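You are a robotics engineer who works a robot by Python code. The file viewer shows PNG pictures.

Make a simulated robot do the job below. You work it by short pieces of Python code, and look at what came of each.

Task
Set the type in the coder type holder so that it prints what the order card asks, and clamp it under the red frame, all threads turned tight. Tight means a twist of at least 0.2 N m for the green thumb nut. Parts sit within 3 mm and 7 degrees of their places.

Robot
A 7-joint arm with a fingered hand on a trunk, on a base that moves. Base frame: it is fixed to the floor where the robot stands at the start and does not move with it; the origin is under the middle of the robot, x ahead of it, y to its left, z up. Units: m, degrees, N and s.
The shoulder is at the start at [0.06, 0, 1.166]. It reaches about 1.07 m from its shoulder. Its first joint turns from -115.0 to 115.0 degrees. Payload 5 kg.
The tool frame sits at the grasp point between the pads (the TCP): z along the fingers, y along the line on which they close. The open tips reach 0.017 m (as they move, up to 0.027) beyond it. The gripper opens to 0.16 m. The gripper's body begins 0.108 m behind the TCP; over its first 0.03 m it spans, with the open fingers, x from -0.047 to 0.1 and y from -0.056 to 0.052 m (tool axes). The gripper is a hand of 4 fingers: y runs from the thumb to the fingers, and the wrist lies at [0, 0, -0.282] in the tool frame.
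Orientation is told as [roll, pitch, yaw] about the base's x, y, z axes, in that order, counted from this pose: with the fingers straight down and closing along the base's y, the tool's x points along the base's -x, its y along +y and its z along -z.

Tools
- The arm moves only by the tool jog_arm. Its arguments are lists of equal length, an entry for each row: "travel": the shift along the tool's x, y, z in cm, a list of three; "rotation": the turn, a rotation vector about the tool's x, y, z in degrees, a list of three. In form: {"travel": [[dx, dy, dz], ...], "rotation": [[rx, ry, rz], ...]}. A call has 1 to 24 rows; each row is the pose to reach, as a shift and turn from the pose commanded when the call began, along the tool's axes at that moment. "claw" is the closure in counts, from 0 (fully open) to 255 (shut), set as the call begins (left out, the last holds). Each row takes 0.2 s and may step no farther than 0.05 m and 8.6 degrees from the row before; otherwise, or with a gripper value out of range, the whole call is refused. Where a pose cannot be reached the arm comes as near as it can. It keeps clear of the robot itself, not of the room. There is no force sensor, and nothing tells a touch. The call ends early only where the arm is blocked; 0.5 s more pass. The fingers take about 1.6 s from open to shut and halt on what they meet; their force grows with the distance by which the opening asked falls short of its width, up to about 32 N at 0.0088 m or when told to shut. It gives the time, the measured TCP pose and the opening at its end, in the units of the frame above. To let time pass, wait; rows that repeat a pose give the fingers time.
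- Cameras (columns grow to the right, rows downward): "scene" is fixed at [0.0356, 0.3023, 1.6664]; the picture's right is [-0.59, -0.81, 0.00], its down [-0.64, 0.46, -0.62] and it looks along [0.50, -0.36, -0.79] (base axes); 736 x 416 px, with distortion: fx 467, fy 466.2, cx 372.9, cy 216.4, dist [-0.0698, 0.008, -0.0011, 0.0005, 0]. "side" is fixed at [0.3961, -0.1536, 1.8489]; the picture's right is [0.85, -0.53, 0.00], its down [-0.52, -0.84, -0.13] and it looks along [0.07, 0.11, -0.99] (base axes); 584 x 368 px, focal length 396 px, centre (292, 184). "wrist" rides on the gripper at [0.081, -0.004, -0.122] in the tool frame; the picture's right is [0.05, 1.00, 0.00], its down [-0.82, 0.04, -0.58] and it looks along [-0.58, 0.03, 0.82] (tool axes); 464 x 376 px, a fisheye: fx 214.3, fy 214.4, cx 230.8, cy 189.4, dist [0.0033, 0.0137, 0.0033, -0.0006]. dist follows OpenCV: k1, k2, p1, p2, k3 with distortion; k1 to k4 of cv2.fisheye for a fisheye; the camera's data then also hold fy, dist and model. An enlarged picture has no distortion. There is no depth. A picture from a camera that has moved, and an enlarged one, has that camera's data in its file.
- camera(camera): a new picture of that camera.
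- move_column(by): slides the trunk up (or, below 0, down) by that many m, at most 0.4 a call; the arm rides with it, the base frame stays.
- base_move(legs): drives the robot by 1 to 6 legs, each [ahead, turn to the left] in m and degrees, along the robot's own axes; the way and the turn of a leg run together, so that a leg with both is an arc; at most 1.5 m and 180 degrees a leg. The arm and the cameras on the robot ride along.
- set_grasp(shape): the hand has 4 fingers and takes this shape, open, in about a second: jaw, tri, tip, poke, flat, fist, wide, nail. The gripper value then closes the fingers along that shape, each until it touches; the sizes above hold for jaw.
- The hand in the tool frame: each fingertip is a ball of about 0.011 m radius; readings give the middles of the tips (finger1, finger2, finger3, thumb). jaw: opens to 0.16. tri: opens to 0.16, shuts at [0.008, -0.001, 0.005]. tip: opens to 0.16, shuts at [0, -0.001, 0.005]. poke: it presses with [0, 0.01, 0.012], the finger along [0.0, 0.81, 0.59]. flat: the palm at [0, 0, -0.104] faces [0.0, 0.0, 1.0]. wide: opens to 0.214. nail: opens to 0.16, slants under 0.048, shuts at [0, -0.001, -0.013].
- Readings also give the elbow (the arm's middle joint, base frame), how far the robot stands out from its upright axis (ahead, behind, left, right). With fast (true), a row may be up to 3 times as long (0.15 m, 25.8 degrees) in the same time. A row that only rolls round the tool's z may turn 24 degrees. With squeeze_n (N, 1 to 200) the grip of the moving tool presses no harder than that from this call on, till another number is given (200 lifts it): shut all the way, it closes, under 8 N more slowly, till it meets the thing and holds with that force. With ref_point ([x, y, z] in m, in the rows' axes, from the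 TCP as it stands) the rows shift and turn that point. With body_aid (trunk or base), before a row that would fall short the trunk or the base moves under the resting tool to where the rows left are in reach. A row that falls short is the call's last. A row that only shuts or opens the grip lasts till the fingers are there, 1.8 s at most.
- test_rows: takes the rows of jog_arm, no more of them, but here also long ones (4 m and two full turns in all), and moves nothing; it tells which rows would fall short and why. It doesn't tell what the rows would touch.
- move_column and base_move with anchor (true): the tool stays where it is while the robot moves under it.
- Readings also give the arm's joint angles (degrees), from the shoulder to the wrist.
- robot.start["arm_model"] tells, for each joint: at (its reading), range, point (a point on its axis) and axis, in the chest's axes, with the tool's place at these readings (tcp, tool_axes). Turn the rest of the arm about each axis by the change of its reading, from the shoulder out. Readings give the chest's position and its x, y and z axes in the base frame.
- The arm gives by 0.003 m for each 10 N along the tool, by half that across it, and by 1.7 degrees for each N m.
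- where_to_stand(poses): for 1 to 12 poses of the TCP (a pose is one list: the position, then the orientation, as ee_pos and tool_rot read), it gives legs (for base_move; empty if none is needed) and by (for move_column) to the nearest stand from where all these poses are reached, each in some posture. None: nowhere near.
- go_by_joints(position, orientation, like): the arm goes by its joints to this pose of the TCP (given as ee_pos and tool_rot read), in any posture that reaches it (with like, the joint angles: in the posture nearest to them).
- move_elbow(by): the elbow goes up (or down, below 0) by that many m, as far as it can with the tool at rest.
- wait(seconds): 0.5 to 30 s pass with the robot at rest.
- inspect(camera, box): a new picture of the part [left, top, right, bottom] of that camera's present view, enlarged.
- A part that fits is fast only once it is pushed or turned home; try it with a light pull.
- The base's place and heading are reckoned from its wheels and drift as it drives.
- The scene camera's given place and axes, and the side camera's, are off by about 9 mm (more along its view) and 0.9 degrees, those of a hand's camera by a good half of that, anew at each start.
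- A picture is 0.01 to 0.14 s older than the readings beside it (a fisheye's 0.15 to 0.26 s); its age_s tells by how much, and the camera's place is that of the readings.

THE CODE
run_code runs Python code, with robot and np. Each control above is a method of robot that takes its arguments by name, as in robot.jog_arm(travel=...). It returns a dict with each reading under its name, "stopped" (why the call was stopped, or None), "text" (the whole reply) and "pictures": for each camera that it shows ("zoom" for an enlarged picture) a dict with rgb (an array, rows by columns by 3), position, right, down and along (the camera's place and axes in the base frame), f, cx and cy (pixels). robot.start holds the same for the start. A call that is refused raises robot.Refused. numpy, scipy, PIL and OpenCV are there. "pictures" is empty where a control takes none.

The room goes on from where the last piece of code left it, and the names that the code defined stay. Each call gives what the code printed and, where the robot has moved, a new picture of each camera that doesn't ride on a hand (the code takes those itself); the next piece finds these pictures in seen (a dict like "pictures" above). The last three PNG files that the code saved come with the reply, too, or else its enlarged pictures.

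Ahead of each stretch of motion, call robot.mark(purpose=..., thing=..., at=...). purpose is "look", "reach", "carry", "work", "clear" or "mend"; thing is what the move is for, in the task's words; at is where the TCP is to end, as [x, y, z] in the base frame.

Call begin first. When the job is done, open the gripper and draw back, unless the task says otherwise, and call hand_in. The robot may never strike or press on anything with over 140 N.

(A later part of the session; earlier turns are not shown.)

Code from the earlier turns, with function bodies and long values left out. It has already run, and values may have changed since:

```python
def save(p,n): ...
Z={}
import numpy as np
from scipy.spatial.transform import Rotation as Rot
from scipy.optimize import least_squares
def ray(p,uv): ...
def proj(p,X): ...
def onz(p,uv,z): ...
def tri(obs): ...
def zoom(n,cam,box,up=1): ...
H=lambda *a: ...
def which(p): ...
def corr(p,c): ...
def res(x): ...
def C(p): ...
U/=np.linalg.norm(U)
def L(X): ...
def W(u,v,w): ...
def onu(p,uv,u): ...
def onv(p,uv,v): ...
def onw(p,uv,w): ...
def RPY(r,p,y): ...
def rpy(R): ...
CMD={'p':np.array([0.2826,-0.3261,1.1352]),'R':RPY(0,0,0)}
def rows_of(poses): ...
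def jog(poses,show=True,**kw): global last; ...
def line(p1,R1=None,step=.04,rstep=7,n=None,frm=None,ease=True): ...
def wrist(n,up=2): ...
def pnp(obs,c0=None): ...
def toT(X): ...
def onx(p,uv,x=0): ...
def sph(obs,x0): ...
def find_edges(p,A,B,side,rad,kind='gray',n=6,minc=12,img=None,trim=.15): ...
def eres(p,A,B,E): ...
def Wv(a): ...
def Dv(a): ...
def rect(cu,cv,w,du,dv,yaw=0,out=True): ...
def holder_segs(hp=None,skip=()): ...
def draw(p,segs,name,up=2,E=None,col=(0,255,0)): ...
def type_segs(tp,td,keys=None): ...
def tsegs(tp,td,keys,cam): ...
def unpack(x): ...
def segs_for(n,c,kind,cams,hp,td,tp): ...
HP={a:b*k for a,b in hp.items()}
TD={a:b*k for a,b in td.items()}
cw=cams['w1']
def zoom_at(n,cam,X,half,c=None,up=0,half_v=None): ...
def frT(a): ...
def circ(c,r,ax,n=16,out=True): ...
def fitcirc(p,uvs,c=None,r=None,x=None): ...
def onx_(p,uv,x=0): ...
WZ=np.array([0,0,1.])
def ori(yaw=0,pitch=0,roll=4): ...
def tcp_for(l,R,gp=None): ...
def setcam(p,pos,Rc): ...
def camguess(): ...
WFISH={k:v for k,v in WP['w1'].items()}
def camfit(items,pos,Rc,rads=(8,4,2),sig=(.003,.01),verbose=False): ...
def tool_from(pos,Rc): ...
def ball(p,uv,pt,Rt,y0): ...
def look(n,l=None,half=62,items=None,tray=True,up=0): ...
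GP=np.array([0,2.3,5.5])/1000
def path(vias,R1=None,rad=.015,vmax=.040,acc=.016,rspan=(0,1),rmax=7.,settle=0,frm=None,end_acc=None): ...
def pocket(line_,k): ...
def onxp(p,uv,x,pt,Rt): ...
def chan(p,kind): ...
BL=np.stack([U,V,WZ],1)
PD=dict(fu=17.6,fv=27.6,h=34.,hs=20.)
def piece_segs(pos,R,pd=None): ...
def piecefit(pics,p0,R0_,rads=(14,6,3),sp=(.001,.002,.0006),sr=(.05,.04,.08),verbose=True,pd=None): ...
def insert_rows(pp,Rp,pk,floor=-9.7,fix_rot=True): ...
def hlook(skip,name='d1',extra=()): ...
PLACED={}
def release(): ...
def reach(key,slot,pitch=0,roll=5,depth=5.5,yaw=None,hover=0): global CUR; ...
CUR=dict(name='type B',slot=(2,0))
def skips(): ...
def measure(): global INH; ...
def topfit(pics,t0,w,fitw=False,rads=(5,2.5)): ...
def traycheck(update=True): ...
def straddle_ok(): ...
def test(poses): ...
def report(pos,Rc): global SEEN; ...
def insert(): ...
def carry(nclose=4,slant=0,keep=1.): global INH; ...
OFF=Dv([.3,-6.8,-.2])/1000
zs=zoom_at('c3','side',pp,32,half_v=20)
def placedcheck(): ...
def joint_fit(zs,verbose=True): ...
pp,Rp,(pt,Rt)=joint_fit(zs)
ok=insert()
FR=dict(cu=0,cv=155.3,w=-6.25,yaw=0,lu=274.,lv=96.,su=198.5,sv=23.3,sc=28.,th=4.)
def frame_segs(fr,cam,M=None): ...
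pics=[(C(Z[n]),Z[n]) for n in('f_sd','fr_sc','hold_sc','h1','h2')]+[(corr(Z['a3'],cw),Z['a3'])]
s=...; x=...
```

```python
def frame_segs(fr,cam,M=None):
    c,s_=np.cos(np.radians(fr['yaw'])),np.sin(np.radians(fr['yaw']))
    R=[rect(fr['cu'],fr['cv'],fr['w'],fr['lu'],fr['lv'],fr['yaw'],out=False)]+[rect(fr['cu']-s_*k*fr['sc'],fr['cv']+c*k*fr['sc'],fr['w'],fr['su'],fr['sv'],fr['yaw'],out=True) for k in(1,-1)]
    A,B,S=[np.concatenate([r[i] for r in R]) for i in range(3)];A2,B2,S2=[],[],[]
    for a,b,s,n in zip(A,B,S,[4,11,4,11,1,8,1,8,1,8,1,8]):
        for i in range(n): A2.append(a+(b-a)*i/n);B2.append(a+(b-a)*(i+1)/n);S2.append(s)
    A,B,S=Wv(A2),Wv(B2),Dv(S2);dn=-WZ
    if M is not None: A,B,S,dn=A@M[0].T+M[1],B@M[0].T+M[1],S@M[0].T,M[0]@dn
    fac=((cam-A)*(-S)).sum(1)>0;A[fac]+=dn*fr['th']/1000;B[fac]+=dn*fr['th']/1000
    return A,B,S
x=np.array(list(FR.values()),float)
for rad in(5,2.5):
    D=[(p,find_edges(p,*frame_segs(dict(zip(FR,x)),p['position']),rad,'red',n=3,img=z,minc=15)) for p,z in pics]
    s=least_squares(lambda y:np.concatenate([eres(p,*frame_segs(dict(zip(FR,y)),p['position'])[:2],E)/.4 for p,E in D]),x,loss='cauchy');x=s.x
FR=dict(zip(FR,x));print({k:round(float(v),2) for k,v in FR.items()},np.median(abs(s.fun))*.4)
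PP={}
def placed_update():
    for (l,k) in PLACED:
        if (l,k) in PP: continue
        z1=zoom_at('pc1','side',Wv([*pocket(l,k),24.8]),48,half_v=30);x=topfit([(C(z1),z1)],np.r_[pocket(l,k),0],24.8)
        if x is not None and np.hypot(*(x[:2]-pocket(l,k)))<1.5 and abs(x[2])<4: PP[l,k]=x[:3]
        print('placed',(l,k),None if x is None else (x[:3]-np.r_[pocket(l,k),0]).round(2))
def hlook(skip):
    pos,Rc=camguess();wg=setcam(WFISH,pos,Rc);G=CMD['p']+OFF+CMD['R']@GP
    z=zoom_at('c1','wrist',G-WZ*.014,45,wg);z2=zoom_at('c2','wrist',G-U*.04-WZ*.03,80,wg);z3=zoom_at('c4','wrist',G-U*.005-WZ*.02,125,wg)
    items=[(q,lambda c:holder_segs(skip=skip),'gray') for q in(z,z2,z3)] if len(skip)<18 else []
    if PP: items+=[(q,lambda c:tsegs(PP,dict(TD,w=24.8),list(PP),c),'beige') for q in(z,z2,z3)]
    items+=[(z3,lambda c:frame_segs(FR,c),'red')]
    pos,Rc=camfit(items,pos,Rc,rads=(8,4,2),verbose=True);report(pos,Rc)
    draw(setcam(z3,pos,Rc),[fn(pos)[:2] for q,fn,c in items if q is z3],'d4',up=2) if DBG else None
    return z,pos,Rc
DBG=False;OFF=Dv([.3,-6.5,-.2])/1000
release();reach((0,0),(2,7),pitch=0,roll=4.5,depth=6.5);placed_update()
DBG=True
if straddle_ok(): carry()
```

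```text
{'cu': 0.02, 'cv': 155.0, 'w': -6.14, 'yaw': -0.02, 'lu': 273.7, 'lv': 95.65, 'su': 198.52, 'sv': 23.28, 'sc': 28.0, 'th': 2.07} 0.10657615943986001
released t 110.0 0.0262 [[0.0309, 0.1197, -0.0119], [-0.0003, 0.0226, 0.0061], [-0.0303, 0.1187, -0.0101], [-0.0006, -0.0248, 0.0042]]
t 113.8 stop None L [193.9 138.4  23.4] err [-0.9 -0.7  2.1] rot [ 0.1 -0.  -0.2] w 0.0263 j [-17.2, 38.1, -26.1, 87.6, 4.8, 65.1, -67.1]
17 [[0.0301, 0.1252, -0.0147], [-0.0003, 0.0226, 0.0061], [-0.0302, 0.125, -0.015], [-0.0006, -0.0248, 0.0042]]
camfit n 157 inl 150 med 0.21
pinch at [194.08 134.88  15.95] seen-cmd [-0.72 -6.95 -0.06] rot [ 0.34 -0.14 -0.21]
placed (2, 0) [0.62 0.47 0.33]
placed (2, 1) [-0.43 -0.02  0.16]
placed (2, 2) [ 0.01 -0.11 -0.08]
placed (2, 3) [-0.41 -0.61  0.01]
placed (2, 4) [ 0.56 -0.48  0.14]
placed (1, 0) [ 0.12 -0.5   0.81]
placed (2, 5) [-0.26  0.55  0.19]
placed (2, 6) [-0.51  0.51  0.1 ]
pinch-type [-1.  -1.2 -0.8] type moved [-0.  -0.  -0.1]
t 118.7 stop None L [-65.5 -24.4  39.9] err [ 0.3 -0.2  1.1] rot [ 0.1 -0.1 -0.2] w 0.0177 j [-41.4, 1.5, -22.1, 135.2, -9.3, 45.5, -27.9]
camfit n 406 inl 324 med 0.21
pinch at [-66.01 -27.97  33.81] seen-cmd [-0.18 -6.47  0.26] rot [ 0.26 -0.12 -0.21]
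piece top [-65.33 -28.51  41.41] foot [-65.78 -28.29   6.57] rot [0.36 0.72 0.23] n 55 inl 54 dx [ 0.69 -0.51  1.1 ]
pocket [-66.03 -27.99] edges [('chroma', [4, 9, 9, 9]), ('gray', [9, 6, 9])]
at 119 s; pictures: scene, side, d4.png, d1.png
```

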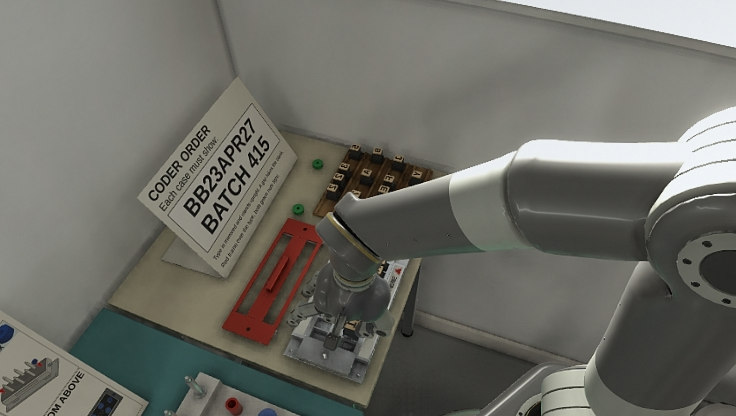

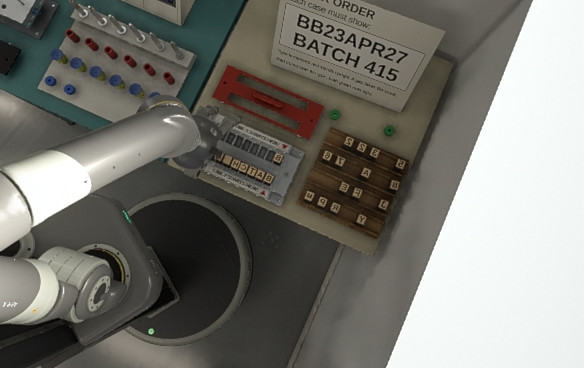

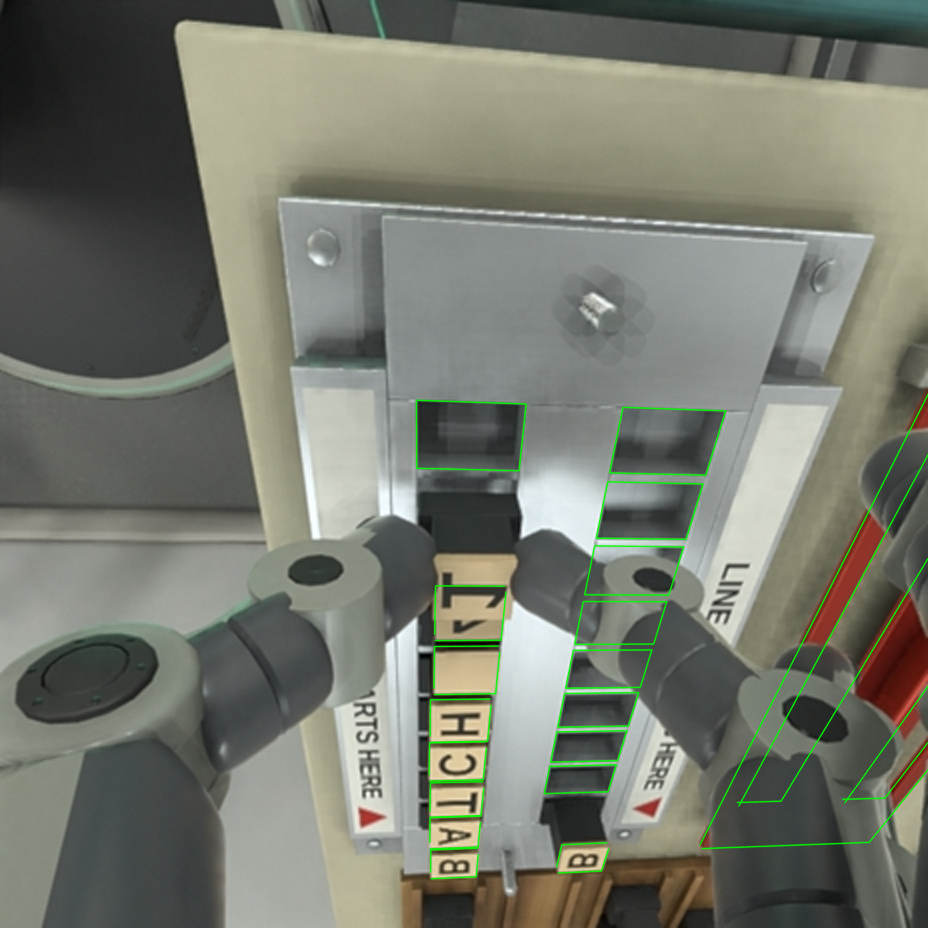

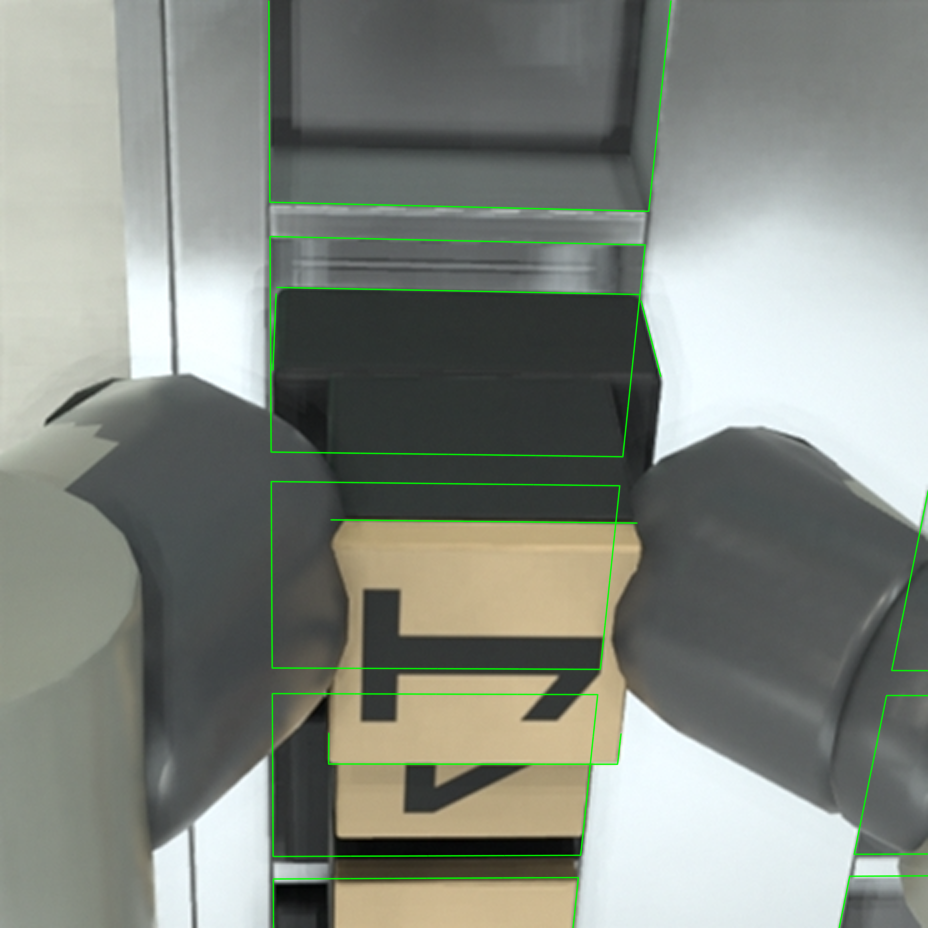

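```python
DBG=False
def cycle(key,slot,slant=0,keep=1.,**kw):
    ok=insert()
    if not ok: print('NOT IN');return False
    release();reach(key,slot,**kw);placed_update()
    if not straddle_ok(): print('NO STRADDLE');return False
    carry(slant=slant,keep=keep);traycheck();return True
cycle((0,5),(2,8),pitch=15,roll=4.5,depth=6.5,slant=3)
```

```text
correct [-0.51  0.31] rot [0. 0. 0.]
t 120.7 stop None L [-66.8 -23.9  23. ] err [-0.4  0.   0.2] rot [ 0.1 -0.1 -0.2] w 0.0177 j [-41.1, 3.7, -21.9, 136.0, -6.8, 42.2, -28.3]
camfit n 351 inl 296 med 0.19
pinch at [-66.48 -28.12  18.61] seen-cmd [-0.14 -6.93  1.13] rot [ 0.18 -0.11 -0.22]
expected top [-65.8 -28.6  26.2] shift in hand px 0.0
released t 122.0 0.0264 [[0.0294, 0.1177, -0.0091], [-0.0006, 0.0234, 0.0055], [-0.0304, 0.1172, -0.0092], [0.0002, -0.0244, 0.0045]]
t 126.5 stop None L [362.5 140.4  22.4] err [-0.8  1.5  1.3] rot [-0.1  0.1 -0.2] w 0.0265 j [-8.5, 47.7, -27.5, 72.4, -0.3, 59.1, -66.8]
20 [[0.0297, 0.1244, -0.0144], [-0.0006, 0.0234, 0.0055], [-0.0305, 0.1249, -0.0151], [0.0002, -0.0244, 0.0045]]
camfit n 86 inl 78 med 0.14
pinch at [364.63 135.44  17.09] seen-cmd [-0.05 -6.26  1.09] rot [ 0.2   0.03 -0.14]
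placed (2, 7) None
pinch-type [-0.3 -0.5  0.4] type moved [-0.  -0.1  0. ]
t 131.9 stop None L [-89.6 -23.6  38.6] err [-0.3  0.6 -0. ] rot [-0.3 -0.   0.1] w 0.0155 j [-62.8, 1.5, -27.6, 137.2, -35.0, 46.2, 6.3]
camfit n 372 inl 285 med 0.25
pinch at [-87.31 -28.12  34.04] seen-cmd [ 0.53 -6.63  0.49] rot [ 0.03 -0.06  0.3 ]
piece top [-87.5  -28.3   40.13] foot [-87.81 -28.37   5.28] rot [-0.11  0.52  0.44] n 51 inl 46 dx [-0.18 -0.18 -0.41]
pocket [-88.04 -27.99] edges [('chroma', [3, 9, 9, 9]), ('gray', [9, 3, 9])]
tray shifts: []
at 132 s; pictures: scene, side, d2.png, d1.png, d3.png
```

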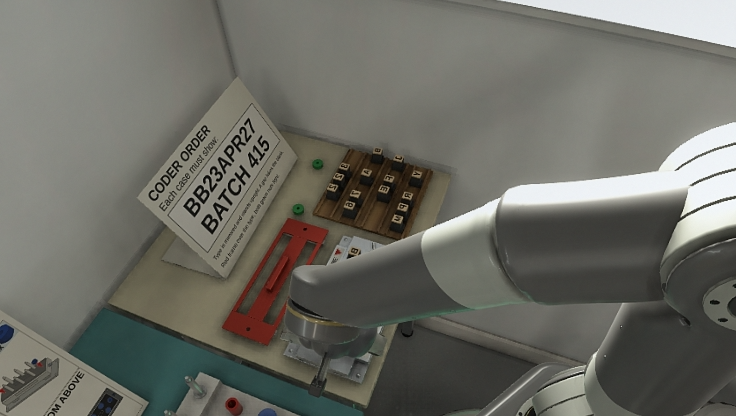

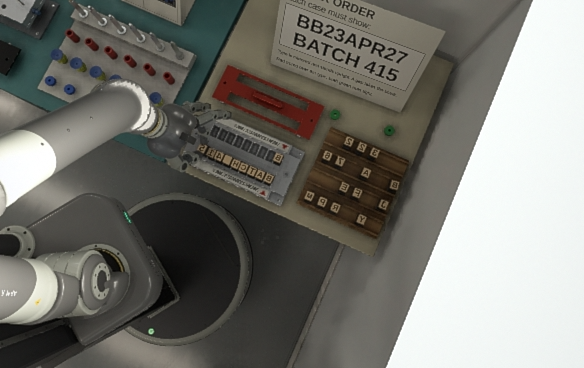

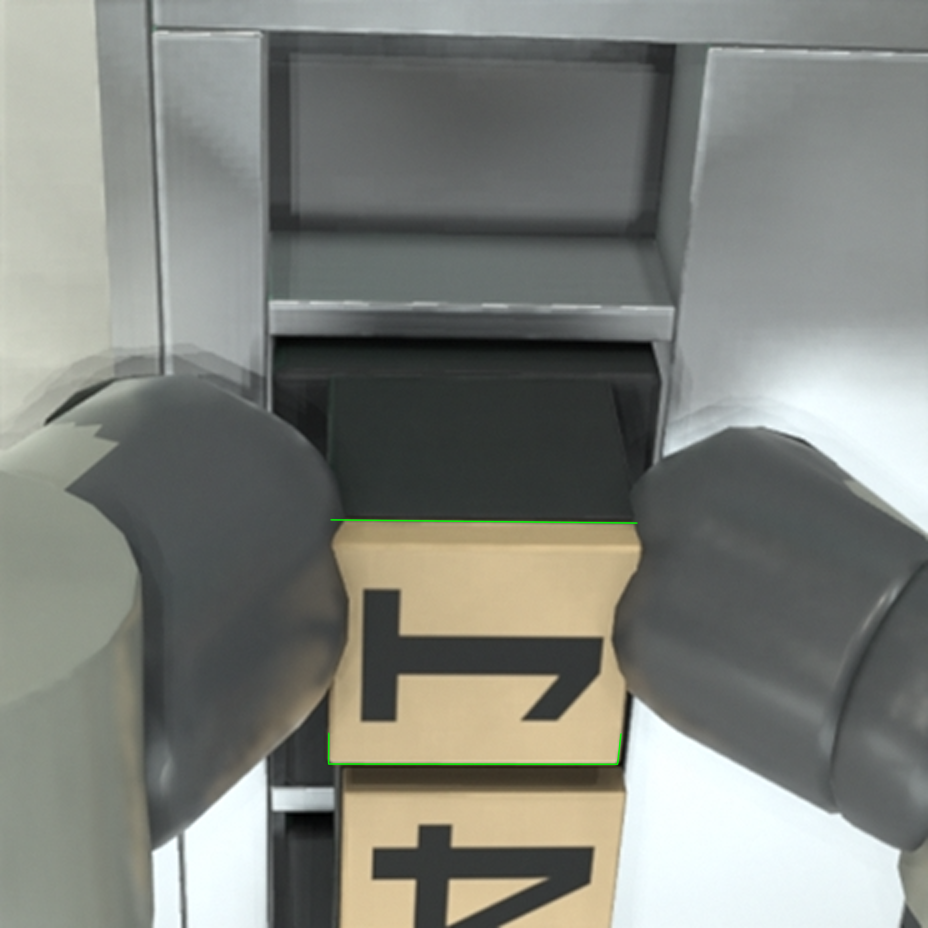

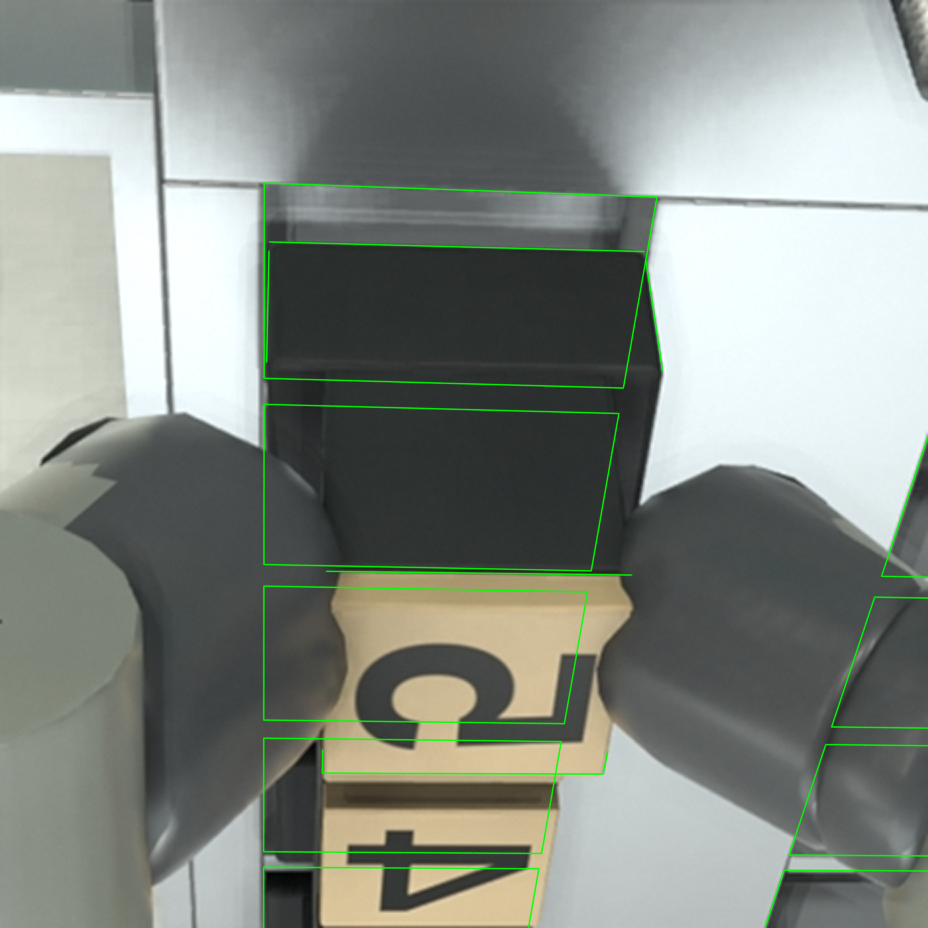

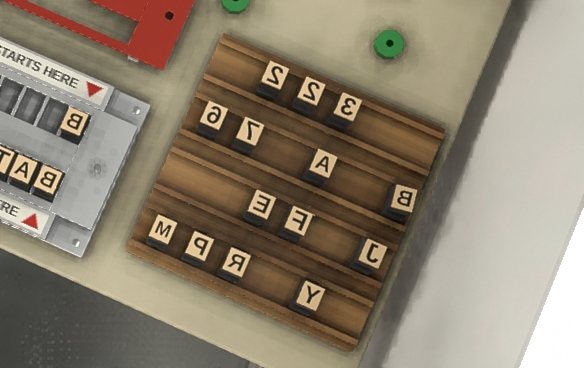

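```python
def side_refine():
    pp0,Rp0=CUR['pose'];zs=zoom_at('c3','side',pp0,32,half_v=20);pp,Rp,(pt,Rt)=joint_fit(zs)
    if np.linalg.norm(pp-pp0)<.0025: CUR['pose']=(pp-U*.00015+WZ*.0003,Rp);CUR['inh']=(Rt.T@(pp-pt),Rt.T@Rp)
side_refine()
cycle((1,5),(1,1),pitch=15,roll=4.5,depth=5.8,slant=3)
```

```text
camfit n 378 inl 285 med 0.26
pinch at [-87.31 -28.12  34.03] seen-cmd [ 0.53 -6.63  0.48] rot [ 0.03 -0.07  0.3 ]
top [-86.32 -28.3   38.97] foot [-86.96 -28.02   4.13] rot [0.47 1.06 0.9 ] side res [-0.2 -0.3 -0.2 -0.1 -0.2 -0.3 -0.3 -0.1 -0.2 -0.3 -0.3 -0.1 -0.3 -0.2 -0.1 -0.2 -0.3 -0.2 -0.  -0.  -0.2 -0.1  0.  -0. ]
correct [-1.18 -0.05] rot [-0.5 -0.6 -0.9]
t 133.9 stop None L [-91.2 -24.3  25.3] err [-0.4 -0.3  0.6] rot [-0.  -0.1 -0.1] w 0.0151 j [-62.8, 3.9, -27.1, 137.4, -34.7, 44.3, 9.1]
camfit n 320 inl 250 med 0.21
pinch at [-89.65 -27.75  21.71] seen-cmd [-0.34 -6.46  2.1 ] rot [ 0.13 -0.28  0.15]
expected top [-88.7 -27.9  26.7] shift in hand px 0.1
released t 135.2 0.0256 [[0.0299, 0.1166, -0.0079], [0.001, 0.0241, 0.0076], [-0.0305, 0.1183, -0.0108], [0.0004, -0.0248, 0.0039]]
t 139.6 stop None L [371.   84.6  22.6] err [ 1.  -0.6  0.8] rot [-0.2 -0.  -0. ] w 0.0257 j [-5.2, 41.7, -26.4, 82.9, 3.7, 52.0, -80.2]
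20 [[0.0303, 0.1245, -0.0132], [0.001, 0.0241, 0.0076], [-0.0294, 0.1248, -0.0151], [0.0004, -0.0248, 0.0039]]
camfit n 95 inl 79 med 0.17
pinch at [371.78  81.07  18.06] seen-cmd [ 0.86 -7.03  1.35] rot [ 0.23  0.07 -0.05]
placed (2, 7) None
placed (2, 8) None
pinch-type [ 0.6 -1.2  1.4] type moved [-0.  -0.1 -0.1]
t 144.5 stop None L [65.9 32.4 41. ] err [1.  0.7 1.7] rot [-0.4 -0.  -0.1] w 0.0165 j [-47.8, 14.3, -37.4, 123.8, -17.0, 41.3, -27.9]
camfit n 385 inl 249 med 0.37
pinch at [66.61 27.82 35.09] seen-cmd [ 0.37 -6.67  0.84] rot [-0.22  0.03 -0.01]
piece top [64.73 27.31 42.47] foot [64.56 27.74  7.63] rot [0.72 0.28 0.85] n 62 inl 60 dx [-1.88 -0.54  1.59]
pocket [66.03 27.99] edges [('chroma', [9, 9, 9, 9]), ('gray', [9, 8, 9])]
tray shifts: []
at 145 s; pictures: scene, side, d2.png, d1.png, d3.png
```

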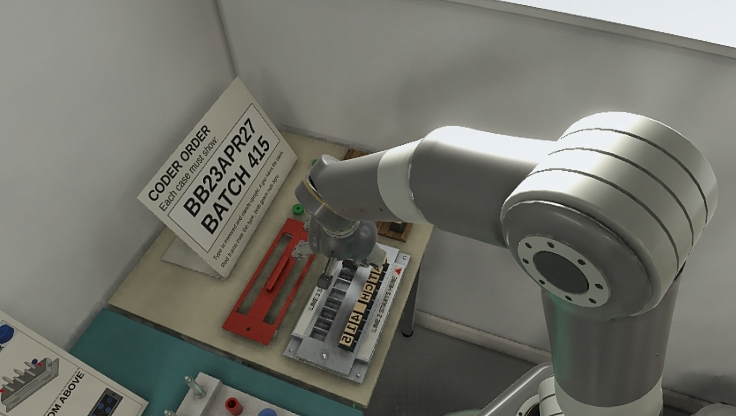

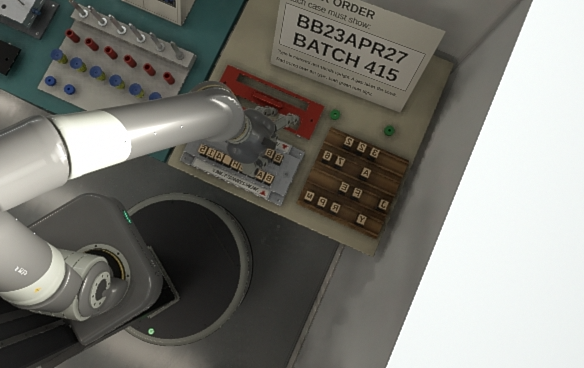

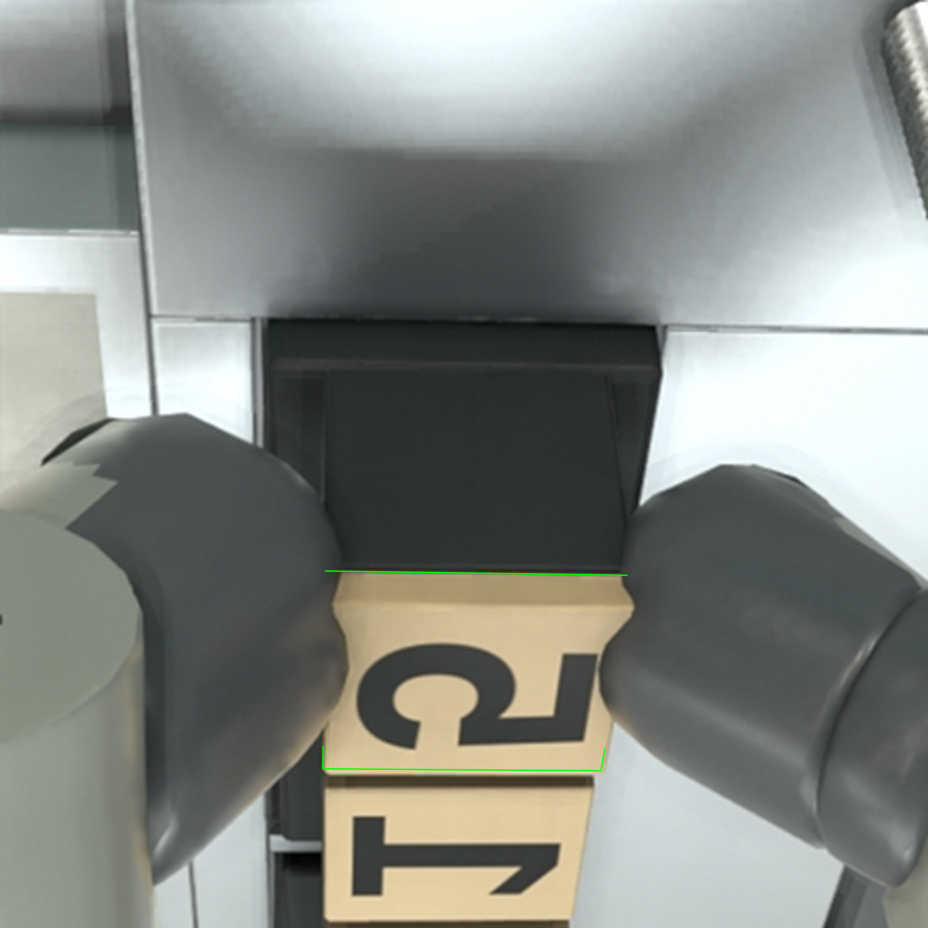

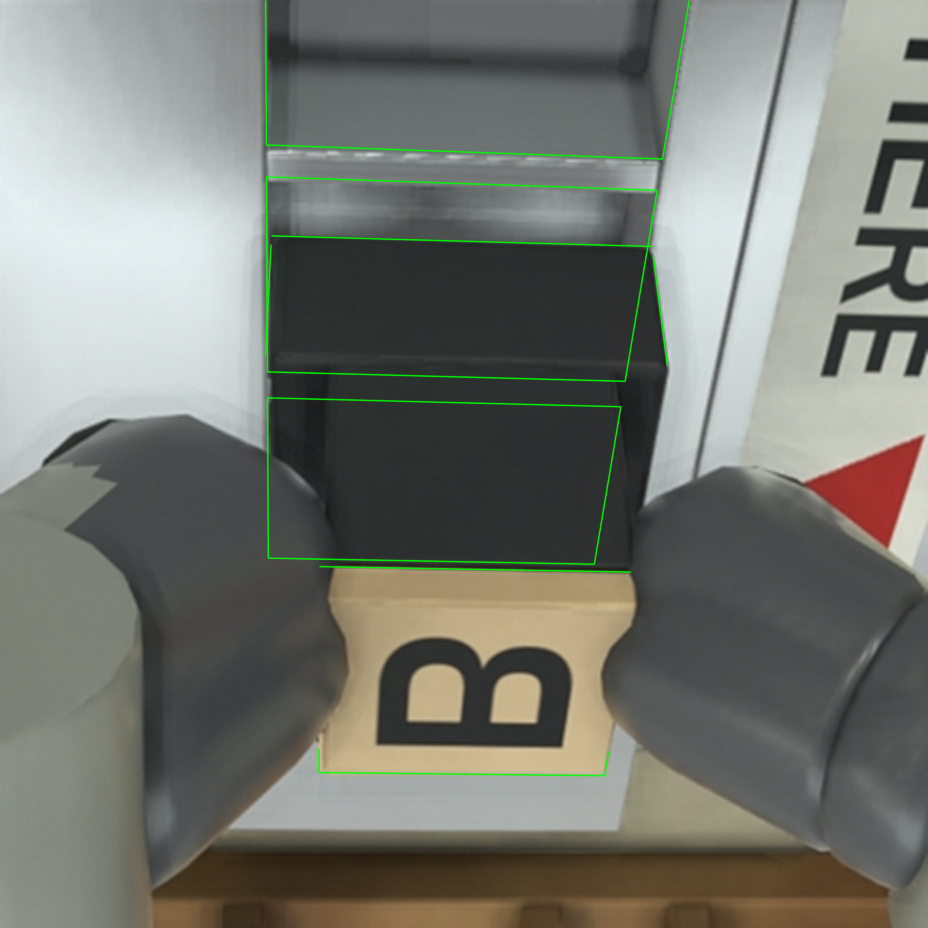

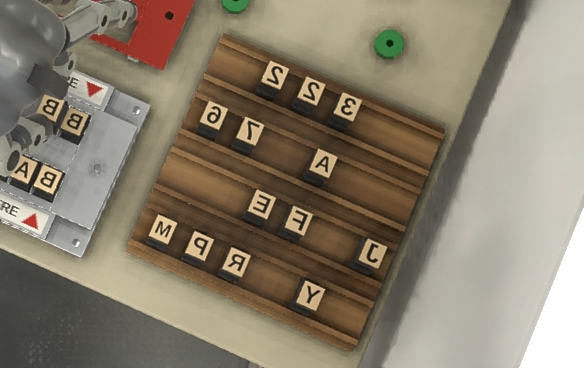

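```python
ws=[]
for k in(5,6,7,8):
    X=Wv([*pocket(2,k),24.8]);z1=zoom_at('pc1','side',X,48,half_v=30);z2=zoom_at('pc2','scene',X,60,half_v=34)
    x=topfit([(C(z1),z1),(C(z2),z2)],np.r_[pocket(2,k),0],24.8,fitw=True);print(k,(x-np.r_[pocket(2,k),0,0]).round(2));ws.append(x[3]);PP[2,k]=x[:3]
DBG=True;z,pos,Rc=hlook(skips());DBG=False
for q in(Z['c1'],Z['c2']):
    p=setcam(q,pos,Rc)
    for fn,ch in((lambda c:holder_segs(skip=skips()),'gray'),(lambda c:tsegs(PP,dict(TD,w=24.8),list(PP),c),'beige')):
        A,B,S=fn(pos);E=find_edges(p,A,B,S,3,ch,img=q);e=eres(p,A,B,E);print(ch,[(int(i%4),round(float(np.median(e[E[:,0]==i])),1)) for i in np.unique(E[:,0])])
draw(setcam(Z['c2'],pos,Rc),[holder_segs()[:2],tsegs(PP,dict(TD,w=24.8),list(PP),pos)[:2]],'d1');
```

```text
5 [-0.37  0.63  0.07 24.39]
6 [-0.6   0.61  0.1  24.53]
7 [ 0.03  0.32  0.38 24.57]
8 [-0.54 -0.25 -0.06 24.48]
camfit n 382 inl 249 med 0.36
pinch at [66.61 27.83 35.08] seen-cmd [ 0.38 -6.66  0.83] rot [-0.24  0.   -0.02]
gray [(1, -1.6), (2, -1.5), (3, -1.2)]
beige [(2, -1.5), (3, -0.2)]
gray [(0, 0.7), (1, -0.5), (2, -0.5), (3, -0.1), (0, -0.6), (1, -0.4), (2, -1.5), (3, -1.0), (0, -0.3), (1, -0.1), (2, -1.2), (3, -0.9), (1, 0.0), (2, -0.5), (3, -0.0)]
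beige [(0, 0.1), (0, 0.1), (1, -2.5), (2, 0.3), (3, -0.5), (0, 0.4), (2, 0.1), (0, 0.3), (1, 0.4), (2, -0.3), (1, 0.3), (2, -0.4), (0, 1.7)]
at 145 s; pictures: d4.png, d1.png
```

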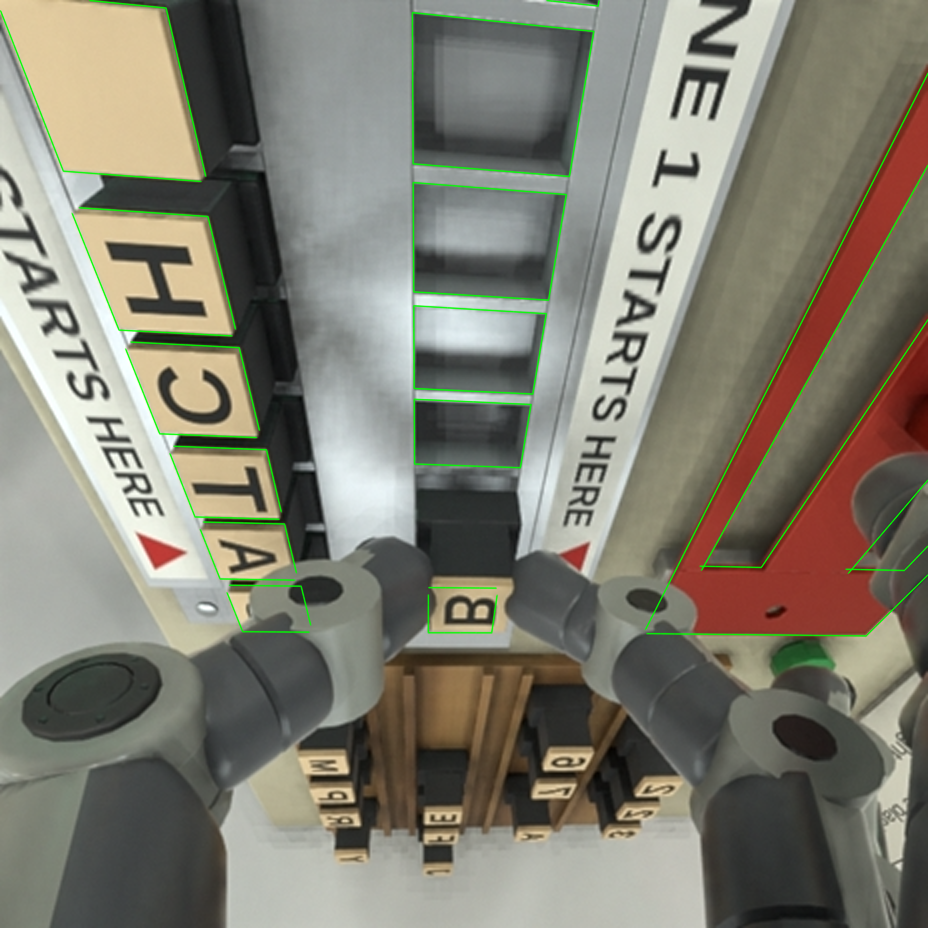

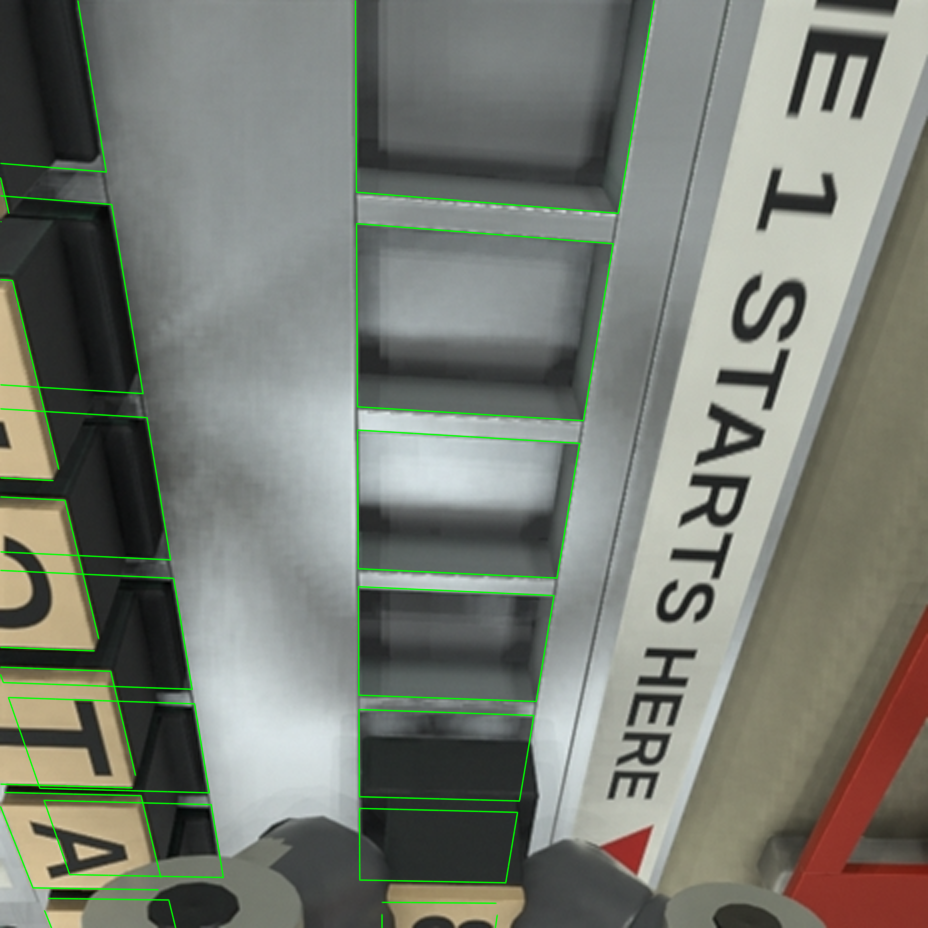

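```python
PWH=24.45
for k in PP: PP[k]=PP[k]+(np.array([-.06,.05,0]) if k[1]<5 else 0)
def placed_update():
    for (l,k) in PLACED:
        if (l,k) in PP: continue
        X=Wv([*pocket(l,k),PWH]);z1=zoom_at('pc1','side',X,48,half_v=30);z2=zoom_at('pc2','scene',X,60,half_v=34)
        x=topfit([(C(z1),z1),(C(z2),z2)],np.r_[pocket(l,k),0],PWH)
        if x is not None and np.hypot(*(x[:2]-pocket(l,k)))<1.5 and abs(x[2])<4: PP[l,k]=x[:3]
        print('placed',(l,k),None if x is None else (x[:3]-np.r_[pocket(l,k),0]).round(2))
def hlook(skip):
    pos,Rc=camguess();wg=setcam(WFISH,pos,Rc);G=CMD['p']+OFF+CMD['R']@GP
    z=zoom_at('c1','wrist',G-WZ*.014,45,wg);z2=zoom_at('c2','wrist',G-U*.04-WZ*.03,80,wg);z3=zoom_at('c4','wrist',G-U*.005-WZ*.02,125,wg)
    l,k=CUR['slot'];keys=[q for q in PP if not(q[0]==l and abs(q[1]-k)<=1)]
    def hs(c):
        A,B,S=holder_segs(skip=skip) if len(skip)<18 else (np.zeros((0,3)),)*3
        a,b,s=rect(*pocket(l,k),0,HP['pu'],HP['pv'])   # the near rim of the pocket itself
        return np.r_[A,Wv(a[:1])],np.r_[B,Wv(b[:1])],np.r_[S,Dv(s[:1])]
    items=[(q,hs,'gray') for q in(z,z,z2,z2,z3)]
    items+=[(q,lambda c:tsegs(PP,dict(TD,w=PWH),keys,c),'beige') for q in(z,z2,z3)]
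    pos,Rc=camfit(items,pos,Rc,rads=(8,4,2),verbose=True);report(pos,Rc)
    return z,pos,Rc
measure();side_refine()
```

```text
camfit n 376 inl 278 med 0.26
pinch at [66.7  27.77 34.62] seen-cmd [ 0.47 -6.73  0.37] rot [-0.26  0.12 -0.11]
piece top [64.81 27.25 42.03] foot [64.59 27.67  7.19] rot [0.68 0.36 0.77] n 61 inl 59 dx [-1.91 -0.54  1.61]
pocket [66.03 27.99] edges [('chroma', [9, 9, 9, 9]), ('gray', [9, 7, 9])]
camfit n 372 inl 275 med 0.25
pinch at [66.7  27.77 34.6 ] seen-cmd [ 0.47 -6.72  0.35] rot [-0.27  0.13 -0.11]
top [66.66 27.26 40.2 ] foot [65.91 28.07  5.37] rot [1.34 1.22 0.77] side res [ 0.1  0.3  0.  -0.1 -0.1 -0.2 -0.2 -0.1 -0.3 -0.2 -0.2 -0.4 -0.3 -0.4 -0.2 -0.  -0.3 -0.   0.  -0.1  0.2  0.1  0.   0.2]
at 145 s; pictures: d1.png, d2.png
```

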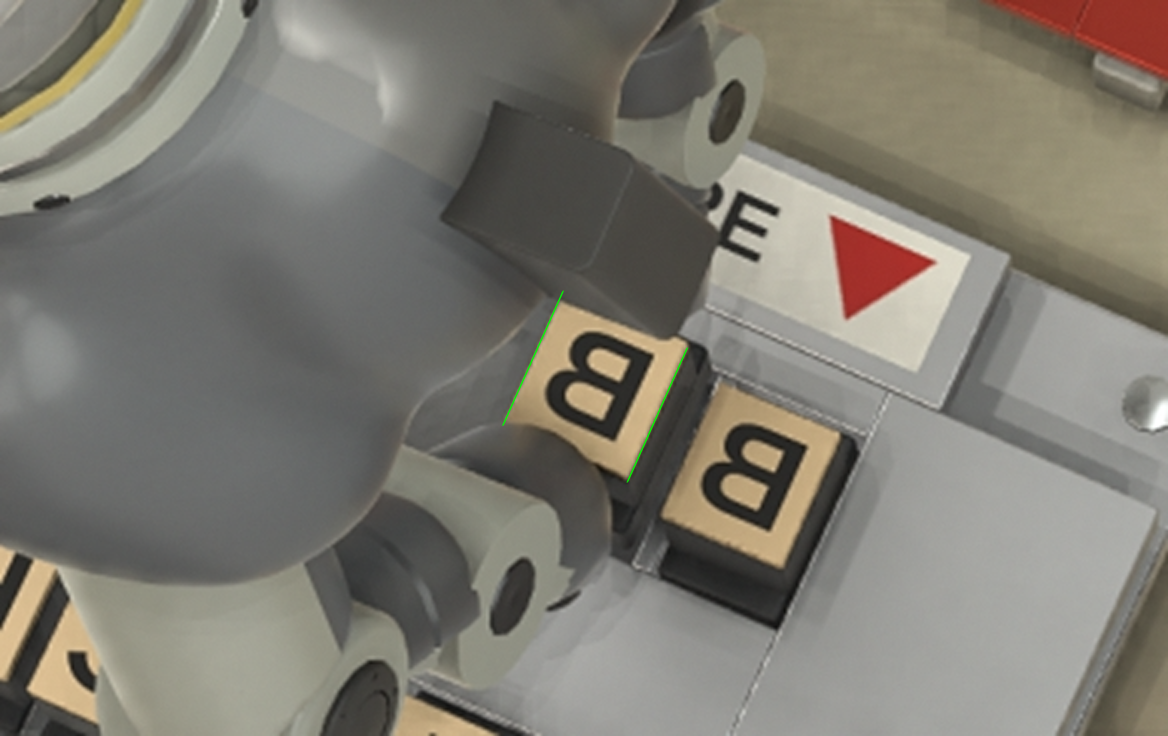

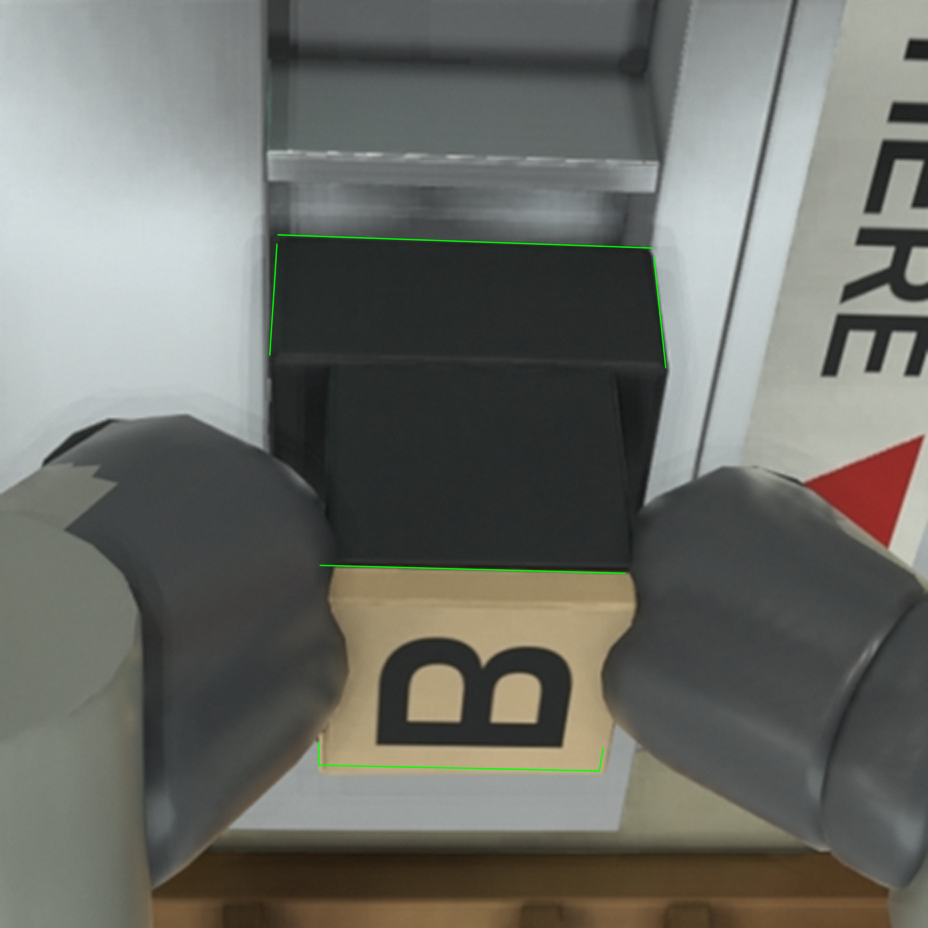

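```python
pp,Rp,(pt,Rt)=joint_fit(Z['c3']);CUR['pose']=(pp-U*.0002+WZ*.0003,Rp);CUR['inh']=(Rt.T@(pp-pt),Rt.T@Rp)
cycle((0,1),(1,2),pitch=0,roll=4.5,depth=6.0)
```

```text
camfit n 375 inl 279 med 0.25
pinch at [66.69 27.75 34.66] seen-cmd [ 0.45 -6.74  0.41] rot [-0.23  0.09 -0.11]
top [66.66 27.24 40.24] foot [65.93 28.08  5.41] rot [1.39 1.19 0.76] side res [ 0.1  0.3  0.  -0.1 -0.1 -0.2 -0.2 -0.1 -0.3 -0.2 -0.2 -0.4 -0.3 -0.4 -0.2 -0.  -0.3 -0.   0.  -0.1  0.2  0.1  0.   0.2]
correct [ 0.05 -0.23] rot [-1.4 -0.7 -0.8]
t 146.5 stop None L [64.6 32.  25.1] err [ 0.1 -0.4  0.9] rot [-0.3 -0.   0.2] w 0.0165 j [-49.6, 17.3, -39.0, 123.6, -15.3, 40.0, -27.5]
camfit n 356 inl 260 med 0.27
pinch at [65.43 28.6  20.85] seen-cmd [-0.51 -6.35  1.8 ] rot [-0.09  0.05  0.12]
expected top [65.3 28.2 26.4] shift in hand px 0.2
released t 148.0 0.0247 [[0.0301, 0.1234, -0.013], [0.0001, 0.0236, 0.0079], [-0.0299, 0.114, -0.0057], [-0.0004, -0.0262, 0.0039]]
t 151.4 stop None L [228.9 139.4  22.8] err [0.1 0.4 1. ] rot [ 0.  -0.2  0.2] w 0.0248 j [-13.9, 41.0, -26.2, 82.6, 4.6, 68.1, -70.7]
15 [[0.03, 0.1246, -0.0146], [0.0001, 0.0236, 0.0079], [-0.0292, 0.1216, -0.0127], [-0.0004, -0.0262, 0.0039]]
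camfit n 155 inl 142 med 0.14
pinch at [229.11 135.36  16.38] seen-cmd [ 0.33 -6.45 -0.12] rot [ 0.39 -0.11  0.17]
placed (1, 1) [-0.6   0.24  0.07]
pinch-type [ 0.  -0.7 -0.3] type moved [-0.  -0.  -0.1]
t 156.0 stop None L [44.8 32.5 40.7] err [0.6 0.8 1.4] rot [-0.3  0.   0.1] w 0.0155 j [-33.0, 14.8, -28.5, 119.9, -0.6, 51.3, -50.8]
camfit n 433 inl 371 med 0.21
pinch at [43.84 28.01 33.64] seen-cmd [-0.39 -6.48 -0.41] rot [-0.11  0.    0.06]
piece top [43.86 27.55 40.95] foot [43.37 27.86  6.1 ] rot [0.52 0.79 0.12] n 58 inl 55 dx [ 0.02 -0.48  1.31]
pocket [44.02 27.99] edges [('chroma', [4, 9, 9, 9]), ('gray', [9, 9, 9])]
tray shifts: []
at 157 s; pictures: scene, side, d2.png, d1.png, d3.png
```

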